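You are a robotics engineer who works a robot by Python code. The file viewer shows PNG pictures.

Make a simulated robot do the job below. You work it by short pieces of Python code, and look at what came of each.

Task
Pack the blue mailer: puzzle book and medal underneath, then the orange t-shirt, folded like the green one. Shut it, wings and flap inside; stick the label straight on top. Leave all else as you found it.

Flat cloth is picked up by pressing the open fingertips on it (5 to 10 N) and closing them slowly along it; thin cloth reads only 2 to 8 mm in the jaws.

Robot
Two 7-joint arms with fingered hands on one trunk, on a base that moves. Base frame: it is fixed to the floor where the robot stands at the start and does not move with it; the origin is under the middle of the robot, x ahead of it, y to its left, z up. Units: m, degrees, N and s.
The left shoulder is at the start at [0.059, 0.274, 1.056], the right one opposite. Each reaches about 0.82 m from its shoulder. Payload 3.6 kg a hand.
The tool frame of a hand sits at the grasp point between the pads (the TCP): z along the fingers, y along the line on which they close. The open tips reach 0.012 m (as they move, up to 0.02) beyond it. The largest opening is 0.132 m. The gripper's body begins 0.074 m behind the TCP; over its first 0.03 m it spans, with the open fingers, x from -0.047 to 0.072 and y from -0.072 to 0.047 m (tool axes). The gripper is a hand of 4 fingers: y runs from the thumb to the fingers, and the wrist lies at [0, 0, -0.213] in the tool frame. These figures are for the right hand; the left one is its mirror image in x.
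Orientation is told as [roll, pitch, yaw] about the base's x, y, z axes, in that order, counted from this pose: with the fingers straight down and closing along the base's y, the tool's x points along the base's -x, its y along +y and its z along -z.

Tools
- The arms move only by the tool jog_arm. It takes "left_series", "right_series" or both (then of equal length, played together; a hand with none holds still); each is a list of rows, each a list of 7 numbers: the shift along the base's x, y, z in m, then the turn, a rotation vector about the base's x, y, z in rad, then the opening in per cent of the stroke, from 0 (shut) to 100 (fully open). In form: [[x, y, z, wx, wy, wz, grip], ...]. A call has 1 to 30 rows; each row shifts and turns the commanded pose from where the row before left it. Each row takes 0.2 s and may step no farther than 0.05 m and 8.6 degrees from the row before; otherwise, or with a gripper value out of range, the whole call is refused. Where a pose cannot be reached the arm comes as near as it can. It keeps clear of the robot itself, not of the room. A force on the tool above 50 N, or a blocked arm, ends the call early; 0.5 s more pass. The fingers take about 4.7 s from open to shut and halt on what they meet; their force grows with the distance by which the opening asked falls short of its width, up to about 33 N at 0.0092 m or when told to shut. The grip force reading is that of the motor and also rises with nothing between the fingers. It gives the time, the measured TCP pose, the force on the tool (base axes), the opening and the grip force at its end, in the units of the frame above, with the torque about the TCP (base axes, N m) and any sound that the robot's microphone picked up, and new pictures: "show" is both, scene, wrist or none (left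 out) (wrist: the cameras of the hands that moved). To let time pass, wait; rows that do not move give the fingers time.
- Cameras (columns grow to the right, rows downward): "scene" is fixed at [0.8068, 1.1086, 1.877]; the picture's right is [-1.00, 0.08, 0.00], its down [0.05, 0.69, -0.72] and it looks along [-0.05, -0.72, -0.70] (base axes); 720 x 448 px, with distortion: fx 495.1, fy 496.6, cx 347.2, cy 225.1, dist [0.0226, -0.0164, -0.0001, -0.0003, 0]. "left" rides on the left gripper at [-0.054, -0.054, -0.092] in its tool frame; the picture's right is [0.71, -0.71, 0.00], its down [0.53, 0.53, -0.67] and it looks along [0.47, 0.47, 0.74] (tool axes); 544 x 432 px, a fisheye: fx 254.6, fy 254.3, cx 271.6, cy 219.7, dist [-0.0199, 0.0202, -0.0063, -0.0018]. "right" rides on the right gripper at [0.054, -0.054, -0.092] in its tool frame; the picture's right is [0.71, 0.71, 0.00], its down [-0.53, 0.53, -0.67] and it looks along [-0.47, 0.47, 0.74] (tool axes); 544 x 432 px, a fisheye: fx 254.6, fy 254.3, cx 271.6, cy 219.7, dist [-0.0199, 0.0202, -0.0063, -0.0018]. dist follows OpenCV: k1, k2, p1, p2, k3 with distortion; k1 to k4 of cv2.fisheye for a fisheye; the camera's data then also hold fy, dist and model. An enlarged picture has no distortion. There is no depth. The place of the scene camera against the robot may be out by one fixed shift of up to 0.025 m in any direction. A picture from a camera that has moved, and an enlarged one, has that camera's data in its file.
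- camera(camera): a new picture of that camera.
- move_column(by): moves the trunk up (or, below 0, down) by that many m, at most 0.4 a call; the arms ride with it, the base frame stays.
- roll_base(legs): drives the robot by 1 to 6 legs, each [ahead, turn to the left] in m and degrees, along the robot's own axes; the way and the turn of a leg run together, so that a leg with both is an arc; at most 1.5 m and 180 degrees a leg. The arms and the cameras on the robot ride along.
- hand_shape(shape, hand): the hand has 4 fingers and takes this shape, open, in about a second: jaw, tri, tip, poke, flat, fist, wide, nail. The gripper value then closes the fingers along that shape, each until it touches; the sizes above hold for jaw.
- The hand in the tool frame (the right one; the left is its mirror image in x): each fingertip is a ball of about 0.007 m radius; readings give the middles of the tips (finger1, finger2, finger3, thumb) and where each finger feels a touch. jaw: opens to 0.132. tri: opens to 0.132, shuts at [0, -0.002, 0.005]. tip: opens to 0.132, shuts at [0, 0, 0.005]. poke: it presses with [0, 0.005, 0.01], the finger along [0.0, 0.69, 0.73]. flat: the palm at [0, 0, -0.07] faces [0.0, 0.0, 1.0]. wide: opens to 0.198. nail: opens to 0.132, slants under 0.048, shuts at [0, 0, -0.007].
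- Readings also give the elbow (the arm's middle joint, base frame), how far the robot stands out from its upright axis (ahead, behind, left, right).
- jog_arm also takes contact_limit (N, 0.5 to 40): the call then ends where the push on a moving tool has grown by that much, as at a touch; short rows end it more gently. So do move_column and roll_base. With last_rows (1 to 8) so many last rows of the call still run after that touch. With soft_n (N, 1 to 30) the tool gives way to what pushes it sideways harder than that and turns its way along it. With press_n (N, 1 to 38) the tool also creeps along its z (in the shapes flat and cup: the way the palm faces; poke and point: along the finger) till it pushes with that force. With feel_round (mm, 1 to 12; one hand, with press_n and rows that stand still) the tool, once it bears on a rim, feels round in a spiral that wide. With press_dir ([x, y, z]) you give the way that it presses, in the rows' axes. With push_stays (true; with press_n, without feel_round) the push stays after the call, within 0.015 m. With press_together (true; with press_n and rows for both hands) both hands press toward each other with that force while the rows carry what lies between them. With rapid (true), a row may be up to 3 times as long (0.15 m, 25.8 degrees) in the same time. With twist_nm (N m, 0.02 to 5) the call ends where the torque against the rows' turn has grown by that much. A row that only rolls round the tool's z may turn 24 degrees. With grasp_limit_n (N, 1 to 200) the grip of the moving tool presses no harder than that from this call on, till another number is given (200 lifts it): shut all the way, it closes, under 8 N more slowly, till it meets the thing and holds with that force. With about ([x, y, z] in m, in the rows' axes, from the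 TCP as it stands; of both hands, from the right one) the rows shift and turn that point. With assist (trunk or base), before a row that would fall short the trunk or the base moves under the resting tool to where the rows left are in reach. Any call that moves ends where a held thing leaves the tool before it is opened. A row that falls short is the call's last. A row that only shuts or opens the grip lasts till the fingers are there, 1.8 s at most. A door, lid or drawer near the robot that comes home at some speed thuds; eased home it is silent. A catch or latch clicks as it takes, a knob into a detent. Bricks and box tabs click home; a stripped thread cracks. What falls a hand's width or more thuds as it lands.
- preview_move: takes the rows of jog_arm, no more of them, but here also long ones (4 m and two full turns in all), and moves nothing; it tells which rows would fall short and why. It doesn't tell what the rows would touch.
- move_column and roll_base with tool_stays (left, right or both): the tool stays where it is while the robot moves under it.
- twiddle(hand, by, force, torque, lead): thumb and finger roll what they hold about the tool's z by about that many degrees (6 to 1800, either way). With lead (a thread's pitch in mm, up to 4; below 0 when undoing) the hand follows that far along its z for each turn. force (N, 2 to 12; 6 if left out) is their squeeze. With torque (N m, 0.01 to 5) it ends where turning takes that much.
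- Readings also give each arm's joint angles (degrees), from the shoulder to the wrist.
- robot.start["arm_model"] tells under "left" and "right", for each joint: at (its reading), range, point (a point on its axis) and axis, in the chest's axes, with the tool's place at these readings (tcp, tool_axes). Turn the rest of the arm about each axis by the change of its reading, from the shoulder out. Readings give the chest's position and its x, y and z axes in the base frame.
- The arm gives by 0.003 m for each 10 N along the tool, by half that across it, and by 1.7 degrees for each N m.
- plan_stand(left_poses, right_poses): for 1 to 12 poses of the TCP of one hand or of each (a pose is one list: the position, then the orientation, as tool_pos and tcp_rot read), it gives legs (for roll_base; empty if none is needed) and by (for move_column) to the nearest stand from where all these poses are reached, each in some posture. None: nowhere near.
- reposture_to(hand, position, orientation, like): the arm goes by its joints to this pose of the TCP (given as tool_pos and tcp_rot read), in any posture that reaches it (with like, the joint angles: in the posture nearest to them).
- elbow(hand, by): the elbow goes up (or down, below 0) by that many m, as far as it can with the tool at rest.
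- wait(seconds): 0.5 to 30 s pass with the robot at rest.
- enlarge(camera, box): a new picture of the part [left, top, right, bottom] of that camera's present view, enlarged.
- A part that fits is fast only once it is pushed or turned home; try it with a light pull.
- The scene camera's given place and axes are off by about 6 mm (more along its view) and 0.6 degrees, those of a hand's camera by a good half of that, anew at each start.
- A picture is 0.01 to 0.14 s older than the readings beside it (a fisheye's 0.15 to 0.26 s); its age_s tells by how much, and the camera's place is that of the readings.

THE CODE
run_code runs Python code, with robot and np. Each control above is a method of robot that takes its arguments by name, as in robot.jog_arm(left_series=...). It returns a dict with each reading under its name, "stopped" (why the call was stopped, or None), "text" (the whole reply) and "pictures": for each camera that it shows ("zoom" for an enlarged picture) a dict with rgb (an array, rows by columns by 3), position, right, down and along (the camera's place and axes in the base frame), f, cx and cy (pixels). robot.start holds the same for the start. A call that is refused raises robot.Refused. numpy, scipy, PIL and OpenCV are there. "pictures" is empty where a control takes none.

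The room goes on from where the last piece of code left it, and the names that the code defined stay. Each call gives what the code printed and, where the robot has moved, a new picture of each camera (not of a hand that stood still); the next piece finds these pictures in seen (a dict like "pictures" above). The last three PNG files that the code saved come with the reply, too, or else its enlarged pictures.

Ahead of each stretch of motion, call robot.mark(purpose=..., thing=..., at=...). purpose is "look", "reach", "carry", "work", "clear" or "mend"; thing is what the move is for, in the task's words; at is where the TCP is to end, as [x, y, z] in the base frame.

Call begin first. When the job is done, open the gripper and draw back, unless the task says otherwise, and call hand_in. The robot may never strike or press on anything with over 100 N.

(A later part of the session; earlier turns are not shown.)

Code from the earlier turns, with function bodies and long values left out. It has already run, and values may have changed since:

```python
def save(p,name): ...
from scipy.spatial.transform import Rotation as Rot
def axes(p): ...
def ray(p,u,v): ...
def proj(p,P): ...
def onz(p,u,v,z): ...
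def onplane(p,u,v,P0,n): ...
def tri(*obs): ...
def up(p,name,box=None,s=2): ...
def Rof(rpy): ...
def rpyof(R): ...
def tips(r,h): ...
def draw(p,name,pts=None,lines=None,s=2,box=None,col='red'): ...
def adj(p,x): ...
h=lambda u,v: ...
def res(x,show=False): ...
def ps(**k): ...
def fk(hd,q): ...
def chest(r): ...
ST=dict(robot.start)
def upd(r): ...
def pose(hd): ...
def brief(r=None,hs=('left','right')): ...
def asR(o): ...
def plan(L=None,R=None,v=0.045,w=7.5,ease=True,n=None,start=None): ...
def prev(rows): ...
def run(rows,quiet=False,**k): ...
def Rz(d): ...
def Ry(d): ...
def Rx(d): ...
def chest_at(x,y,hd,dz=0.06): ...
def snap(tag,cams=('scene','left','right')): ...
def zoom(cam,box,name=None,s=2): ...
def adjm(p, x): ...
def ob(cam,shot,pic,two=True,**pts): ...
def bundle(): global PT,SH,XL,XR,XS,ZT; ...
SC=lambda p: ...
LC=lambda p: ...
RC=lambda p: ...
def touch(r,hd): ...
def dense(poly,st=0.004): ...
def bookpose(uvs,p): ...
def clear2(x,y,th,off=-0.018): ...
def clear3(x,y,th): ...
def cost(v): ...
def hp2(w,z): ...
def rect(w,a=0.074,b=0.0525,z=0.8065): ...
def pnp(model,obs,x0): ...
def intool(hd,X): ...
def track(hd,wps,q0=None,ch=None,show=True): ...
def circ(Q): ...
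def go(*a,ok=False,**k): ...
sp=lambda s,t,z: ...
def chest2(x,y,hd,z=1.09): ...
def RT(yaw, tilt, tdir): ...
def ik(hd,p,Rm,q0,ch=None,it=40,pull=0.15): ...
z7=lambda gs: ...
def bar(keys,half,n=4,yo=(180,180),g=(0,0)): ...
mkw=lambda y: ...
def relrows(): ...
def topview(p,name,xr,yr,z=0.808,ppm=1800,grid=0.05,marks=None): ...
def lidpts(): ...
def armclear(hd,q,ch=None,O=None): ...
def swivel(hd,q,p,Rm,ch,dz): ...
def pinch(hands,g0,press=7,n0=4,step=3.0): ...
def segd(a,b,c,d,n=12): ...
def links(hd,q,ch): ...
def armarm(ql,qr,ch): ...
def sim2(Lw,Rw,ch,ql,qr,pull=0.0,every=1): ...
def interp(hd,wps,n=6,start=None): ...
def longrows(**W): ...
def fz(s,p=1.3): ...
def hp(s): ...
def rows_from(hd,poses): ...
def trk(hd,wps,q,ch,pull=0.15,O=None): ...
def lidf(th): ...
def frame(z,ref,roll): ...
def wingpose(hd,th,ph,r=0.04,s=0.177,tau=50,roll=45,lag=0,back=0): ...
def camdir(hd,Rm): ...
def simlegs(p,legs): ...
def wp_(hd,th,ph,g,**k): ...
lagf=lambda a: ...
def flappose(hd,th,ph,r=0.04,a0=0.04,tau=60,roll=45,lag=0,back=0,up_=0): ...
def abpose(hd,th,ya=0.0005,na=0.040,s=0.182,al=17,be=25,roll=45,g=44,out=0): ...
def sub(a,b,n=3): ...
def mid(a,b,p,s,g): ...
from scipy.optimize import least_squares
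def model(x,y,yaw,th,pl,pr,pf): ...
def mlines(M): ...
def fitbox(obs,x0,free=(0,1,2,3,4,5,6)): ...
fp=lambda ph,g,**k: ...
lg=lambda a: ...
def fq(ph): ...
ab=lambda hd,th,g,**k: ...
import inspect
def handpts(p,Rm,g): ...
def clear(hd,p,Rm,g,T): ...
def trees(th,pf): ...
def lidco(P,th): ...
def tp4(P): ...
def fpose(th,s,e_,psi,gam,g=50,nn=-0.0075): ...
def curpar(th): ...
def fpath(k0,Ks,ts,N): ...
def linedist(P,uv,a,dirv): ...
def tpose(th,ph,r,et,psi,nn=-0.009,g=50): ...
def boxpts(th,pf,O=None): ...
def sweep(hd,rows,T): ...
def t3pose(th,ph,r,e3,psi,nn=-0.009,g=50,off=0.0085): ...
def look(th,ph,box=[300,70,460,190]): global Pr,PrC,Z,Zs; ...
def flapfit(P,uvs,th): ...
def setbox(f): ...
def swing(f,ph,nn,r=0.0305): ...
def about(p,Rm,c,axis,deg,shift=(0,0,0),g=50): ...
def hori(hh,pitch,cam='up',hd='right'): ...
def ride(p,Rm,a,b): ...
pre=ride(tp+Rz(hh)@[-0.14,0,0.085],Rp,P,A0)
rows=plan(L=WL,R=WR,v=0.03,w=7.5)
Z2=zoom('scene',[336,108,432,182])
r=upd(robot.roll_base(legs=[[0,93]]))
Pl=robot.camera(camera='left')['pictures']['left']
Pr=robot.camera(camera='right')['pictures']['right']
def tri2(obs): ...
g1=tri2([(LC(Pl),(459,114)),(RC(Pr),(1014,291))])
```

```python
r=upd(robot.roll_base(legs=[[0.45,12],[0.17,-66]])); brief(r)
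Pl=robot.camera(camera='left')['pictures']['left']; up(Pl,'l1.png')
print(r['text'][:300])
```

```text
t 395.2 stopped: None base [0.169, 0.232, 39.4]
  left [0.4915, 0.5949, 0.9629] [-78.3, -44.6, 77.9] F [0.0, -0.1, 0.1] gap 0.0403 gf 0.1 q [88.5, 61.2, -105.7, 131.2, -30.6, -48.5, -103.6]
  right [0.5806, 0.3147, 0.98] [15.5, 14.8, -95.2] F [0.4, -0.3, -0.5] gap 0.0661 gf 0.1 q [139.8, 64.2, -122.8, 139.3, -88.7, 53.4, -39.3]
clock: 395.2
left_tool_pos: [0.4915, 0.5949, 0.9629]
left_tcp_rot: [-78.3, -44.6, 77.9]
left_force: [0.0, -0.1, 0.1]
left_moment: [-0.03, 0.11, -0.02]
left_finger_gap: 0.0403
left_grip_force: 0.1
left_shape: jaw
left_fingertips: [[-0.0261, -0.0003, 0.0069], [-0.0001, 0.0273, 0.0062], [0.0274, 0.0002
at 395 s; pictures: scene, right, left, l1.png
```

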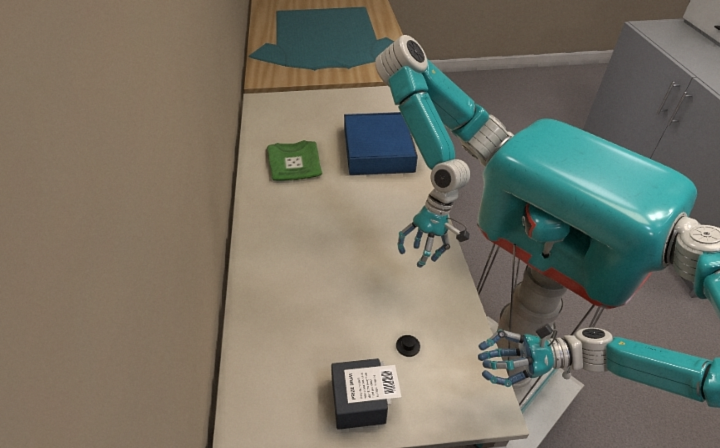

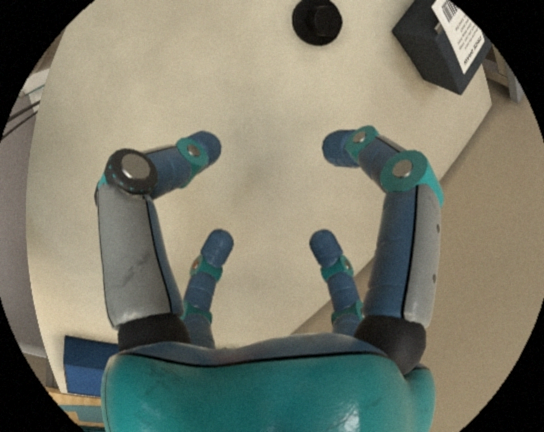

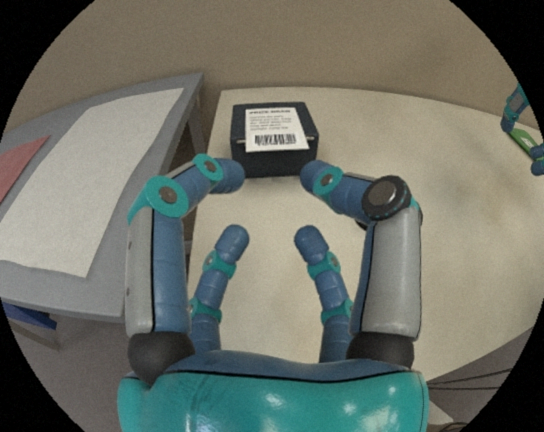

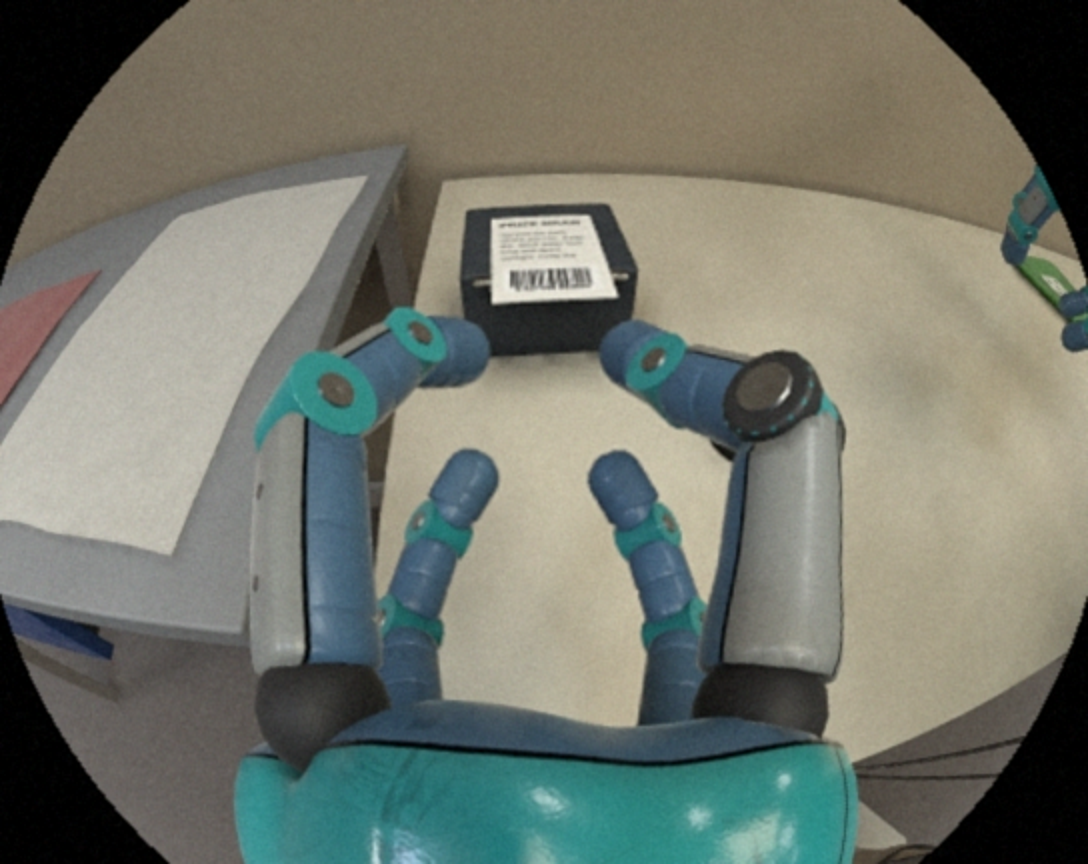

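```python
ZL1=zoom('left',[215,90,335,185],'a.png')
hh=-5; Rp=hori(hh,6,hd='left'); tp=np.array([0.679,0.5855,0.878])
a=pose('left'); b=(None,Rp)
p1=tp+Rz(hh)@[-0.05,0,0.004]
r=go(L=[mid(a,b,[0.565,0.594,0.912],0.6,30),(p1,Rp,30)],v=0.03)
Pl=robot.camera(camera='left')['pictures']['left']; up(Pl,'l1.png')
ZD=zoom('scene',[322,340,462,434],'z.png')
```

```text
rows 7 every row is in reach
left fingertips at the last pose, as now bent (base frame): [[0.639, 0.609, 0.9], [0.635, 0.609, 0.862], [0.631, 0.571, 0.862], [0.635, 0.571, 0.9]]
t 396.8 stopped: None base [0.1689, 0.232, 39.4]
  left [0.6294, 0.5902, 0.8817] [-81.8, -44.7, 79.3] F [-0.3, 0.2, 0.2] gap 0.0403 gf 0.0 q [78.7, 36.2, -99.2, 93.8, -41.7, -38.8, -93.8]
  * left joints allow a turn about the tool's z of [120.0, -320.0]
at 397 s; pictures: scene, left, a.png, l1.png, z.png
```

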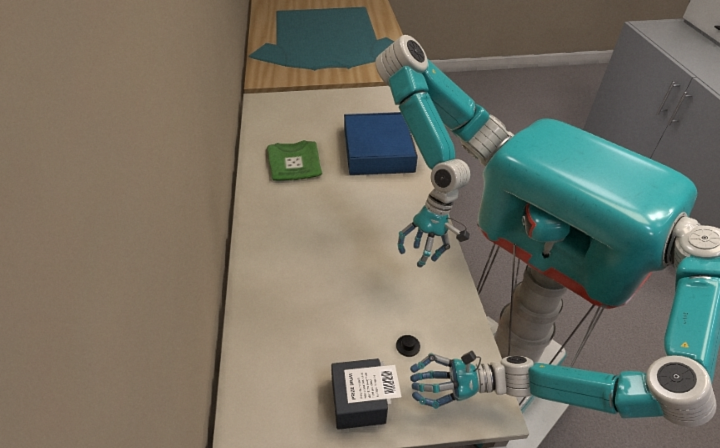

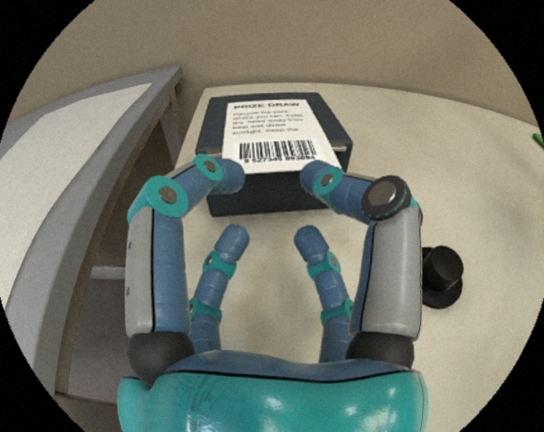

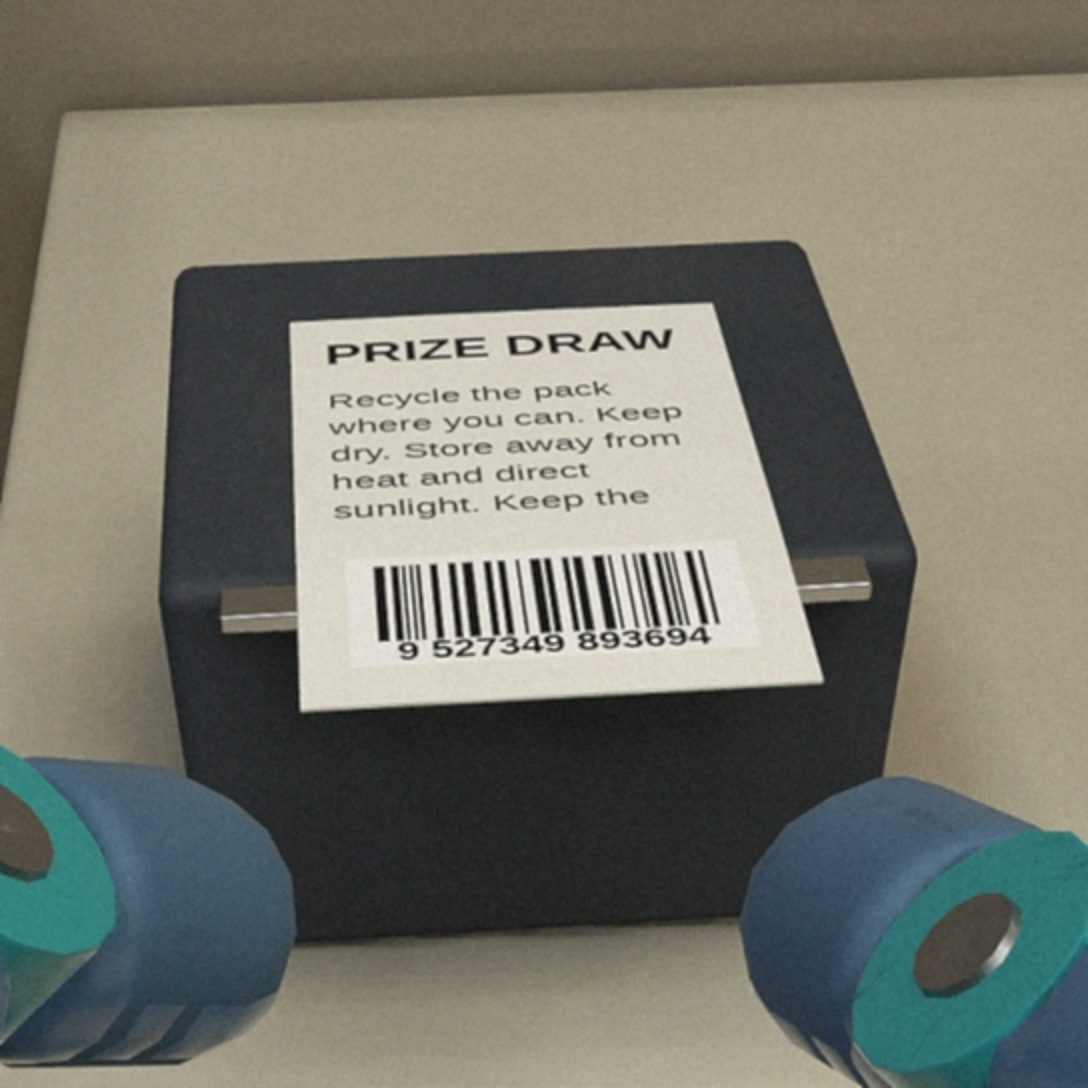

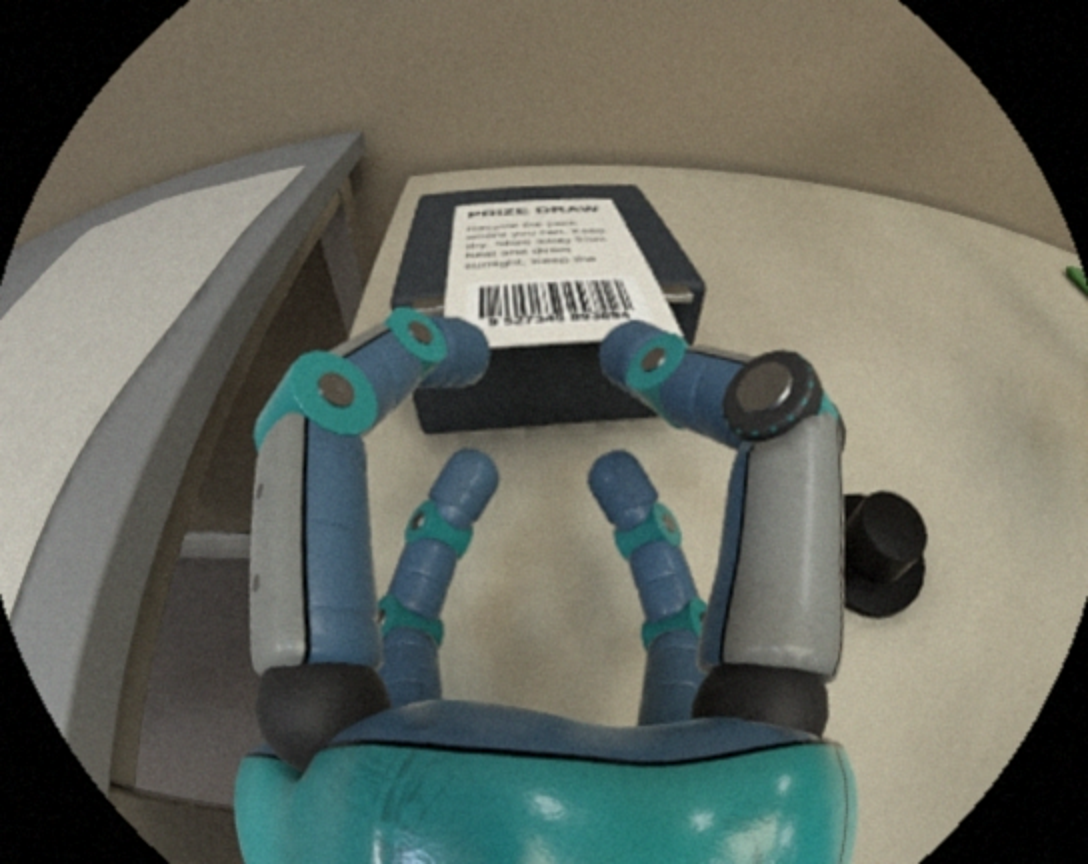

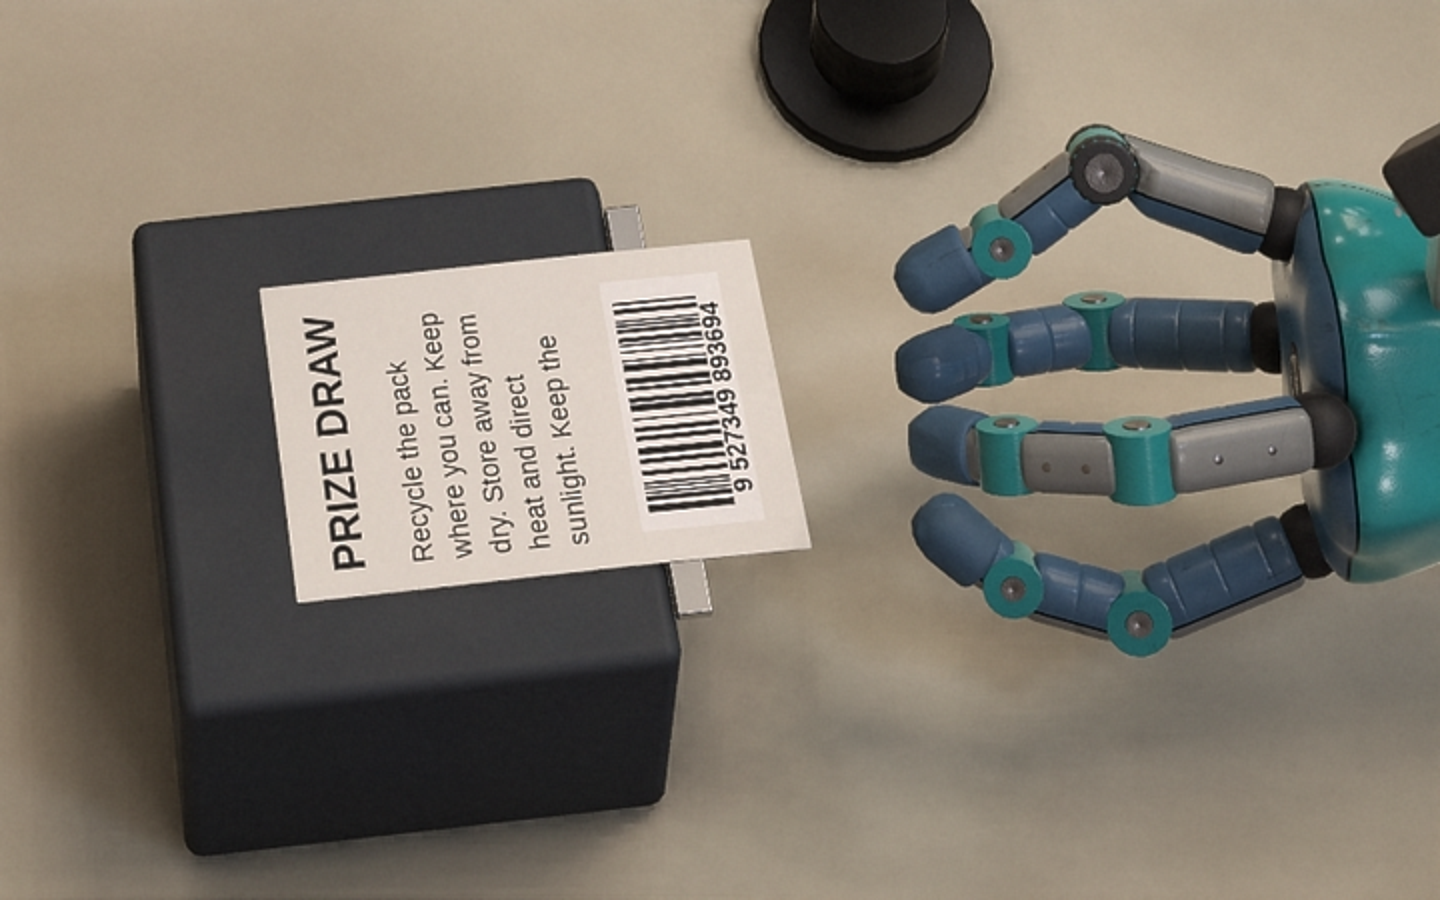

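```python
ZL2=zoom('left',[190,80,360,200],'a.png')
ZDs=SC(ZD)
draw(ZDs,'z.png',pts=tips(ST,'left'))
print(ZL1['rgb'].shape,ZL2['rgb'].shape, ZL2.keys())
```

```text
(544, 544, 3) (544, 544, 3) dict_keys(['position', 'right', 'down', 'along', 'f', 'cx', 'cy', 'age_s', 'rgb'])
at 397 s; pictures: a.png, z.png
```

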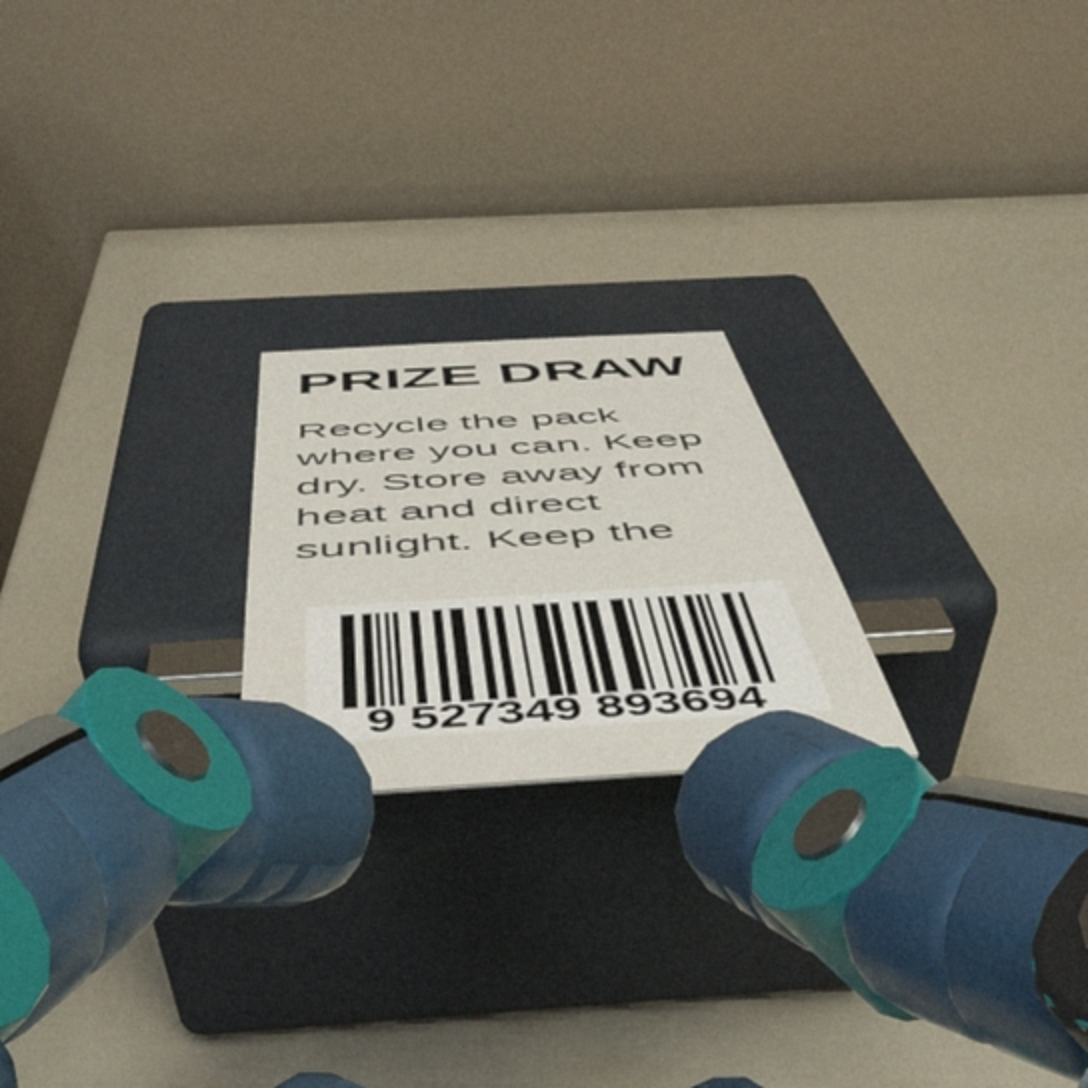

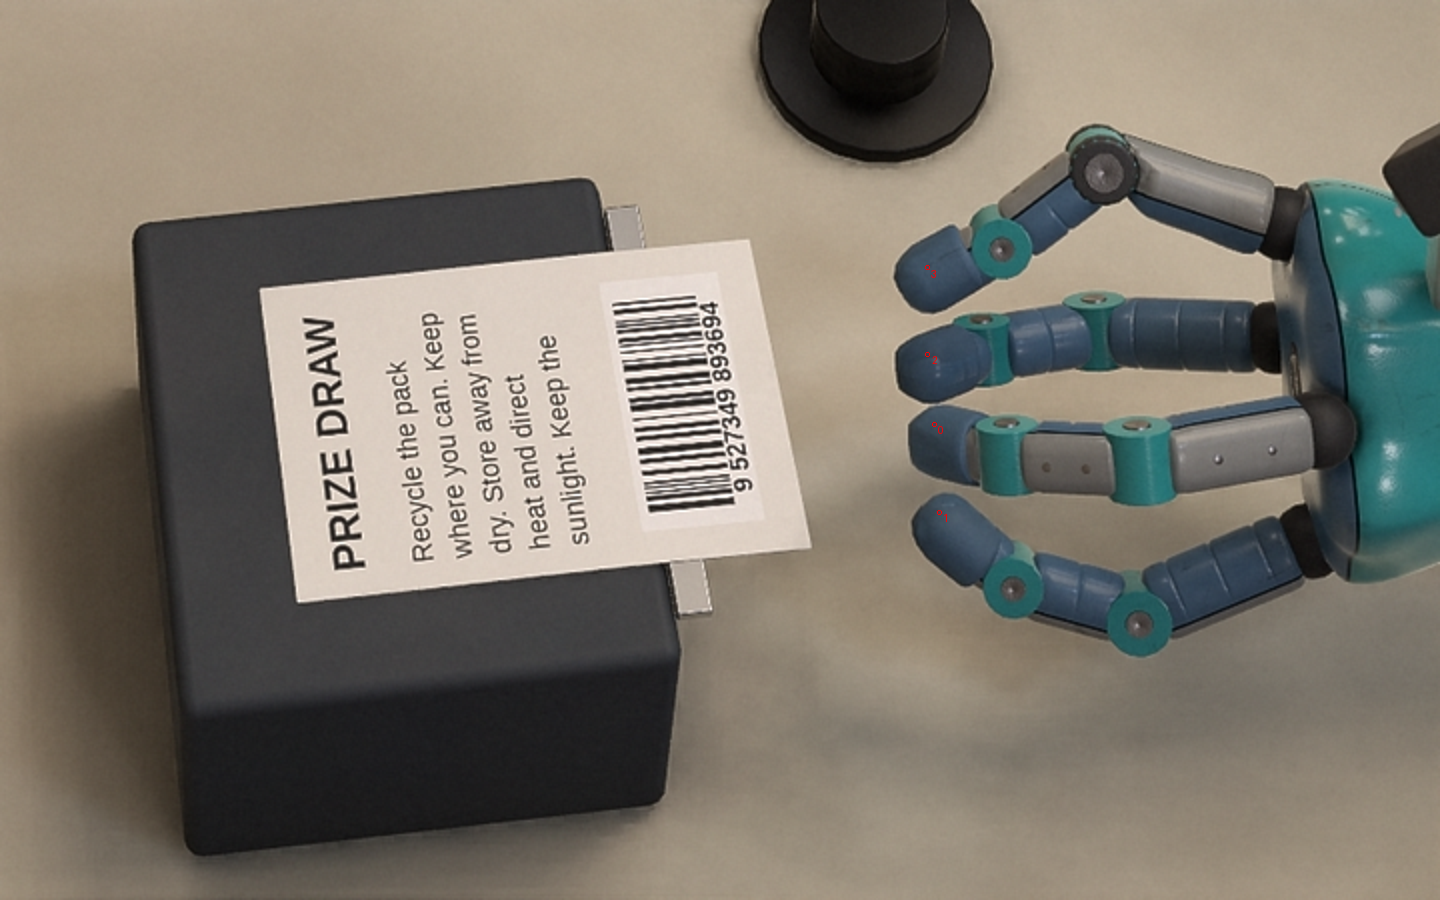

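```python
def corr_tool(Pfull,cf,pz):
    Pc=cf(Pfull); F=lambda P_:np.c_[P_['right'],P_['down'],P_['along']]
    Q=F(Pc)@np.linalg.inv(F(Pfull)); return pz[1].T@Q@pz[1], pz[1].T@(np.array(Pc['position'])-np.array(Pfull['position']))
CL=corr_tool(Pl,LC,pose('left')); print(np.degrees(Rot.from_matrix(CL[0]).as_rotvec()),CL[1])
def zadj(Z,pz,C):
    Q=pz[1]@C[0]@pz[1].T; o=dict(Z)
    for k in('right','down','along'): o[k]=Q@np.array(Z[k])
    o['position']=np.array(Z['position'])+pz[1]@C[1]; return o
Z1c=zadj(ZL1,a,CL); Z2c=zadj(ZL2,pose('left'),CL)
F={'fl':((297,603),(289,322),(260,352)),'fr':((260,289),(713,303),(723,330)),'nl':((811,548),(301,711),None),'nr':((749,239),(823,682),None),
   'b1':((649,518),(373,568),(341,617)),'b2':((612,303),(704,551),(744,592))}
S3={k:onz(ZDs,*h(*v[0]),0.878) for k,v in F.items()}
c0=np.mean([S3[k] for k in('fl','fr','nl','nr')],0); ax=(S3['fl']+S3['fr']-S3['nl']-S3['nr']); yaw0=np.degrees(np.arctan2(ax[1],ax[0])); print(c0,yaw0)
LOC={k:Rz(-yaw0)@(v-c0) for k,v in S3.items()}; print(LOC)
def fitlab(obs,x0,free):
    x0=np.array(x0,float)
    def res(v):
        x=x0.copy(); x[list(free)]=v; Q=Rz(x[3])@Ry(x[4])@Rx(x[5]); out=[]
        for P_,k,uv in obs:
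            o,d=ray(P_,*h(*uv)); q=x[:3]+Q@LOC[k]-o; out+=list(q-d*(q@d))
        return out
    s=least_squares(res,x0[list(free)],x_scale=np.array([.01,.01,.01,3,3,3])[list(free)]); x=x0.copy(); x[list(free)]=s.x
    print(x.round(4),(1000*np.linalg.norm(s.fun.reshape(-1,3),axis=1)).round(1)); return x
o1=[(Z1c,k,v[1]) for k,v in F.items()]; o2=[(Z2c,k,v[2]) for k,v in F.items() if v[2]]
for o in (o1,o2,o1+o2):
    fitlab(o,list(c0)+[yaw0,0,0],(0,1,2,3)); fitlab(o,list(c0)+[yaw0,0,0],(0,1,2,3,4,5))
print([tri2([(Z1c,v[1]),(Z2c,v[2])]) for v in F.values() if v[2]])
print(ST['left_fingertips'],tips(ST,'left'))
Pc=LC(Pl); draw(Pc,'l1.png',pts=tips(ST,'left'))
```

```text
[-0.254   0.258  -0.3238] [-0.0023 -0.0005  0.0013]
[0.7253 0.5872 0.878 ] 1.8185865794492229
{'fl': array([0.0565, 0.0377, 0.    ]), 'fr': array([ 0.0565, -0.0377,  0.    ]), 'nl': array([-0.0565,  0.0378,  0.    ]), 'nr': array([-0.0565, -0.0378,  0.    ]), 'b1': array([-0.0225,  0.0269,  0.    ]), 'b2': array([-0.0226, -0.0253, -0.    ])}
[0.7176 0.579  0.8813 0.9846 0.     0.    ] [0.3 0.7 0.9 0.7 0.9 0.6]
[ 0.7202  0.5788  0.8798  0.942  -0.9073 -0.4095] [0.3 0.2 0.4 0.2 0.7 0.5]
[0.7265 0.5825 0.8771 1.2783 0.     0.    ] [0.2 0.8 0.9 0.8]
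[ 0.7283  0.5824  0.8759  1.1994 -1.0756 -0.5984] [0.4 0.4 0.4 0.4]
[0.7222 0.5803 0.8788 1.6971 0.     0.    ] [2.  3.  1.4 1.8 1.8 1.3 1.4 2.5 1.6 4.1]
[ 0.7251  0.5801  0.8772  1.7276 -1.2205 -0.1095] [1.6 3.1 0.5 1.8 1.6 1.6 1.9 2.1 2.1 3.6]
[(array([0.7631, 0.6185, 0.8856]), [0.0015, 0.0015]), (array([0.8123, 0.5377, 0.8656]), [0.002, 0.002]), (array([0.6337, 0.6043, 0.9182]), [0.0004, 0.0004]), (array([0.7541, 0.544 , 0.8468]), [0.0008, 0.0008])]
[[-0.0261, -0.0003, 0.0069], [-0.0001, 0.0273, 0.0062], [0.0274, 0.0002, 0.0054], [0.0005, -0.0269, 0.0051]] [[0.6397 0.6076 0.8996]
 [0.6353 0.6091 0.8619]
 [0.6311 0.5707 0.8617]
 [0.6347 0.5703 0.8998]]
at 397 s; pictures: l1.png
```

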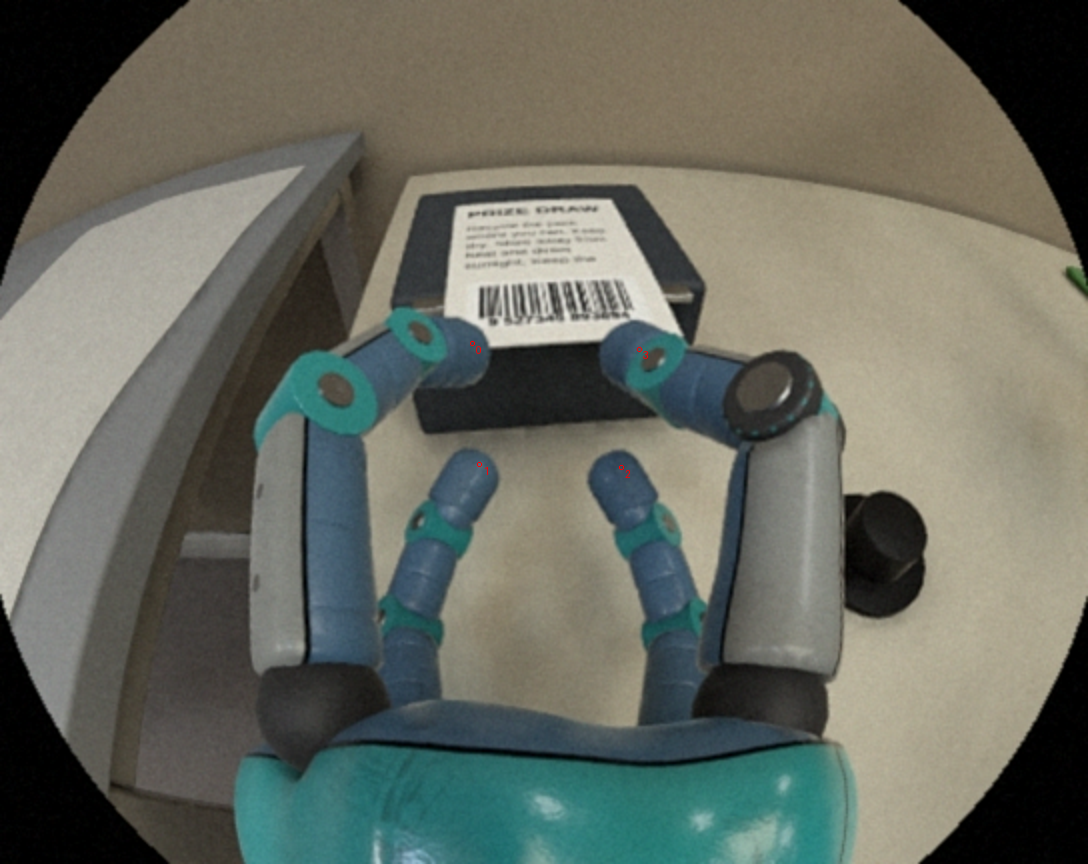

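```python
Rp=hori(-5,3,hd='left'); tp=np.array([0.675,0.581,0.8795])
robot.mark(purpose='reach',thing='label: pinch its free end',at=tp.round(3).tolist())
r=go(L=[(tp,Rp,22)],v=0.015,grasp_limit_n=12)
Pl=robot.camera(camera='left')['pictures']['left']; up(Pl,'l1.png')
if not r.get('left_touch'):
    r=run(dict(left_series=[[0,0,0,0,0,0,0]]))
    print(r['left_fingertips'])
    Pl=robot.camera(camera='left')['pictures']['left']; up(Pl,'a.png')
ZD=zoom('scene',[322,340,462,434],'z.png')
```

```text
rows 5 every row is in reach
left fingertips at the last pose, as now bent (base frame): [[0.684, 0.6, 0.898], [0.682, 0.6, 0.86], [0.677, 0.562, 0.86], [0.679, 0.562, 0.898]]
t 398.3 stopped: None base [0.169, 0.2321, 39.4]
  left [0.675, 0.5806, 0.8797] [-85.4, -44.7, 81.6] F [-0.3, 0.2, 0.1] gap 0.0283 gf 0.1 q [78.0, 28.0, -97.3, 81.0, -47.3, -35.9, -87.6]
  * left joints allow a turn about the tool's z of [120.0, -320.0]
t 400.2 stopped: None base [0.169, 0.2321, 39.4]
  left [0.6762, 0.5813, 0.8798] [-85.4, -44.8, 81.6] F [1.6, 0.1, 0.2] gap 0.0007 gf 11.9 q [78.1, 27.9, -97.2, 80.7, -47.2, -35.7, -87.5]
  * left_mean force [-0.08, 0.25, 0.08]
  * left_touch [[-0.0037, 0.0015, 0.0046], [-0.0004, 0.0033, 0.0065], [0.0034, -0.0003, 0.0054], [0.0008, -0.0025, 0.0053]]
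  * right_mean force [0.62, -0.34, -0.97]
  * left joints allow a turn about the tool's z of [120.0, -320.0]
[[-0.0059, 0.0004, 0.0045], [-0.0009, 0.0058, 0.0059], [0.0059, -0.0001, 0.0051], [0.0001, -0.0067, 0.0054]]
at 400 s; pictures: scene, left, l1.png, a.png, z.png
```

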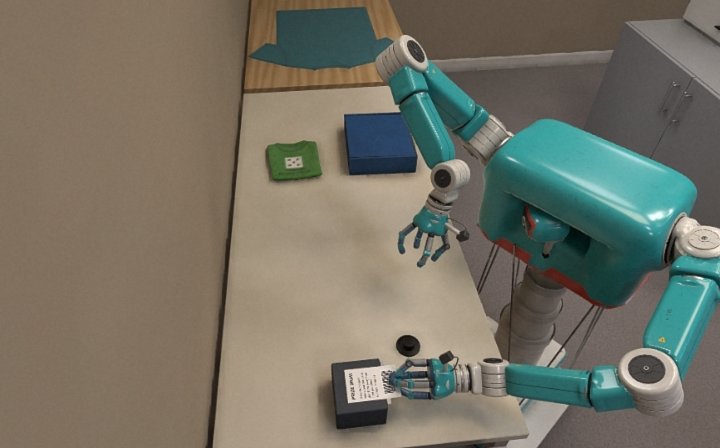

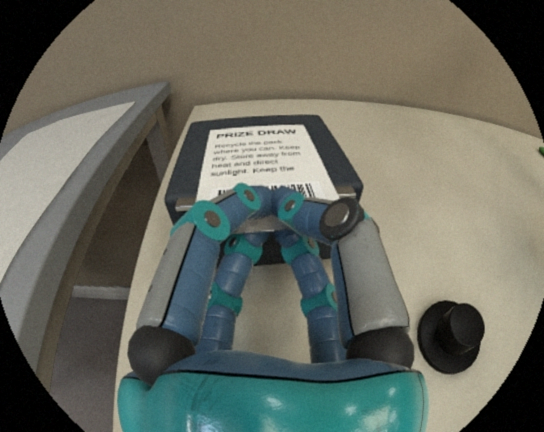

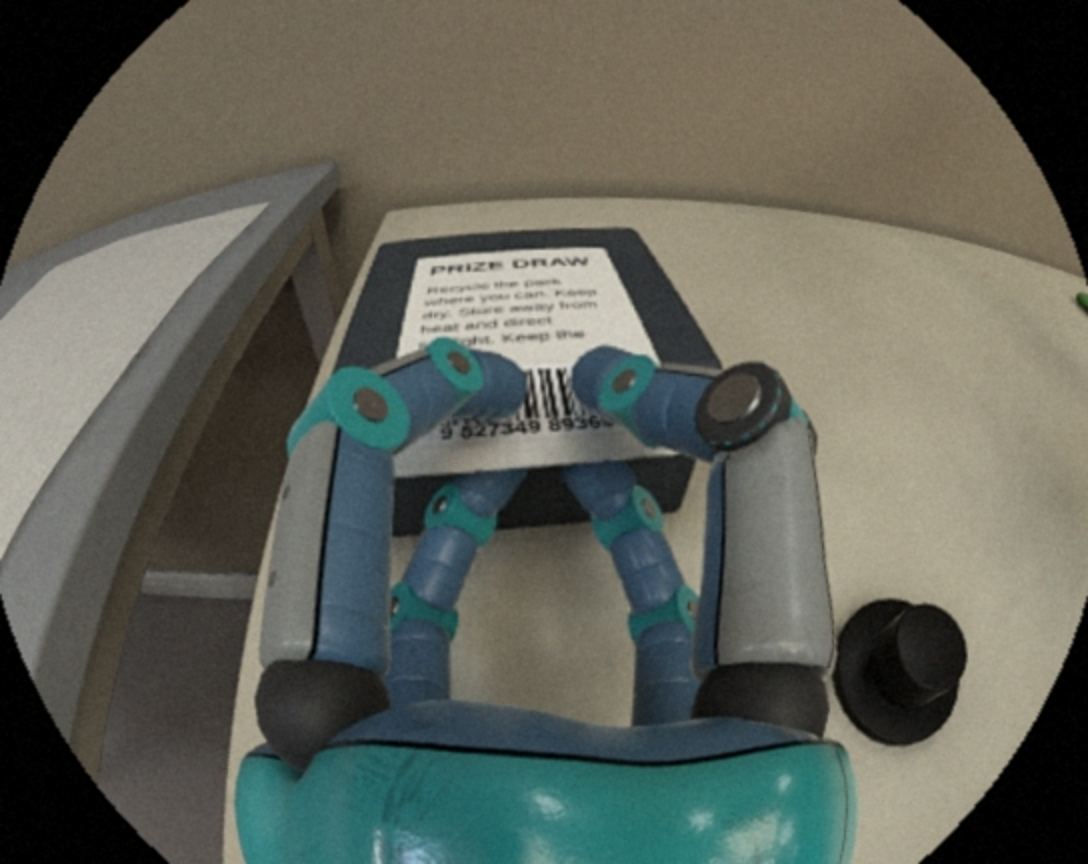

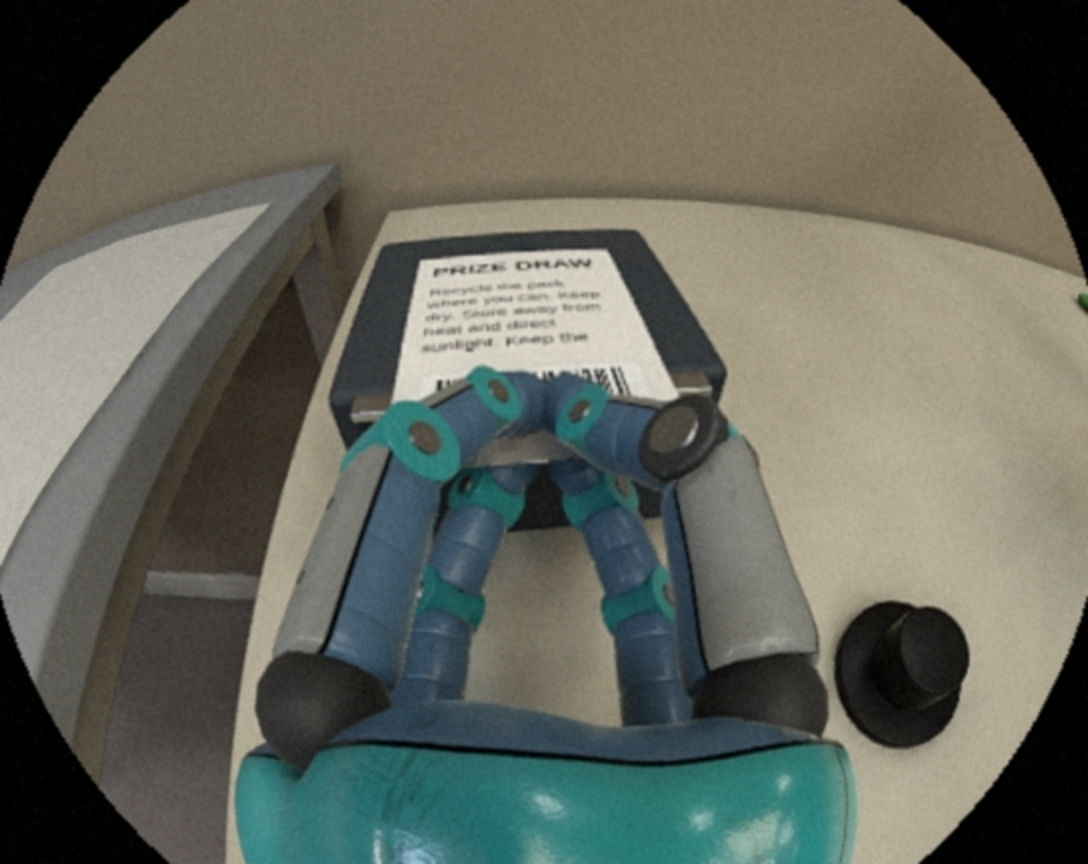

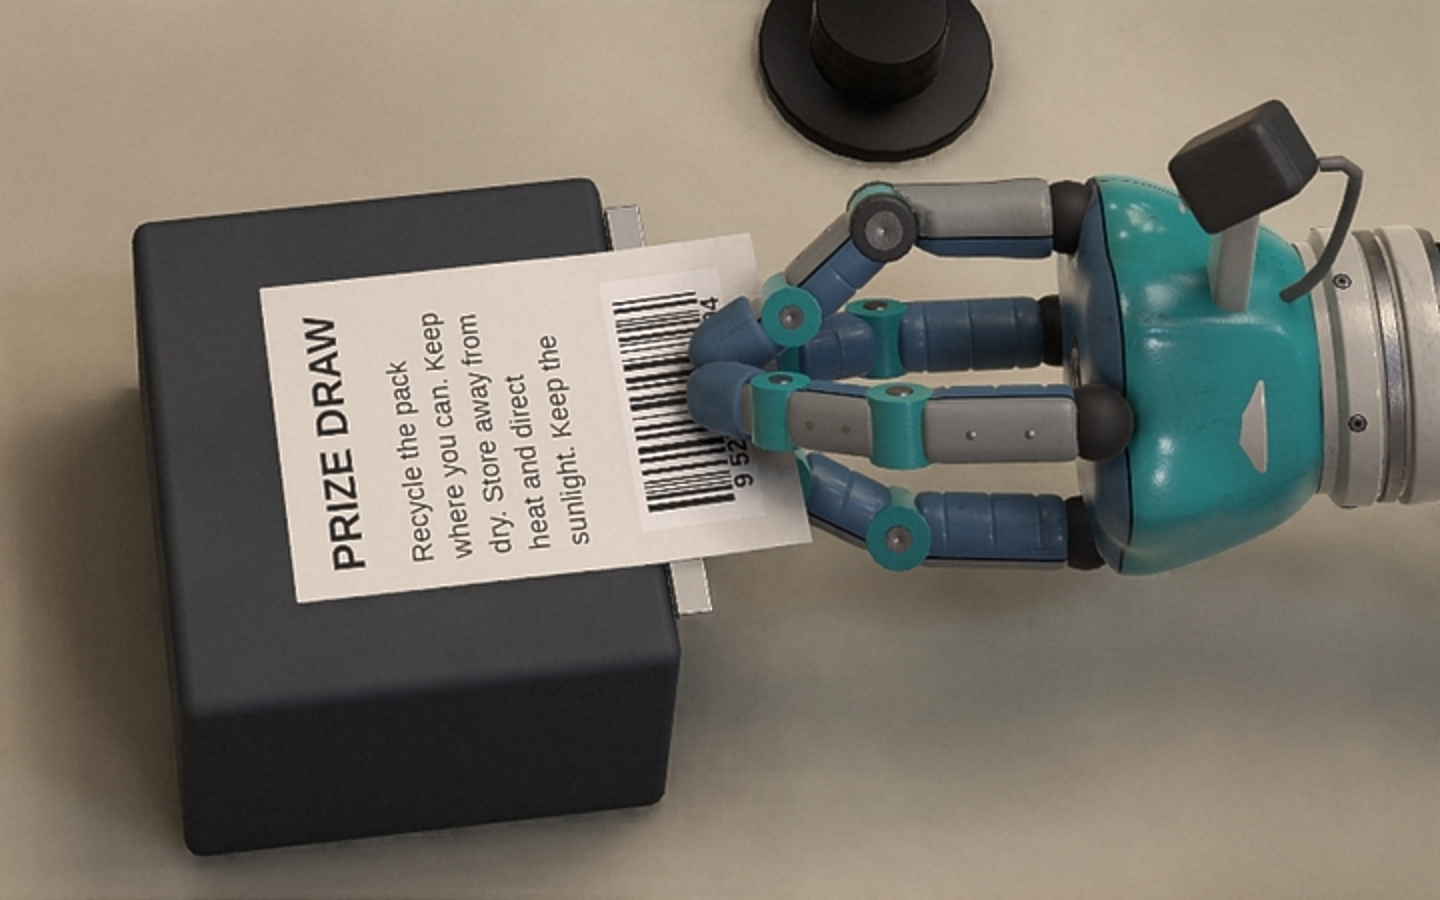

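```python
p,Rm=pose('left'); ey=Rz(1.5)@np.array([0,1.,0]); far=np.array([0.783,0.583,0.878])
PW=[about(p,Rm,far,ey,d,g=0) for d in (2,5,8,11)]
robot.mark(purpose='work',thing='label: peel it off the dispenser',at=PW[-1][0].round(3).tolist())
r=run(dict(left_series=rows_from('left',PW)),contact_limit=5)
Pl=robot.camera(camera='left')['pictures']['left']; up(Pl,'a.png')
ZD=zoom('scene',[322,340,462,434],'z.png')
```

```text
t 401.5 stopped: None base [0.169, 0.232, 39.4]
  left [0.6778, 0.5812, 0.8991] [-70.6, -42.0, 71.4] F [-0.2, 0.2, -0.2] gap 0.0007 gf 12.1 q [90.0, 30.2, -103.6, 85.6, -24.0, -29.9, -95.3]
  * left_touch [[-0.003, 0.0008, 0.005], [0.0001, 0.003, 0.0045], [0.0026, 0.0003, 0.0052], [0.0013, -0.0031, 0.0053]]
  * left joints allow a turn about the tool's z of [130.0, -270.0]
at 402 s; pictures: scene, left, a.png, z.png
```

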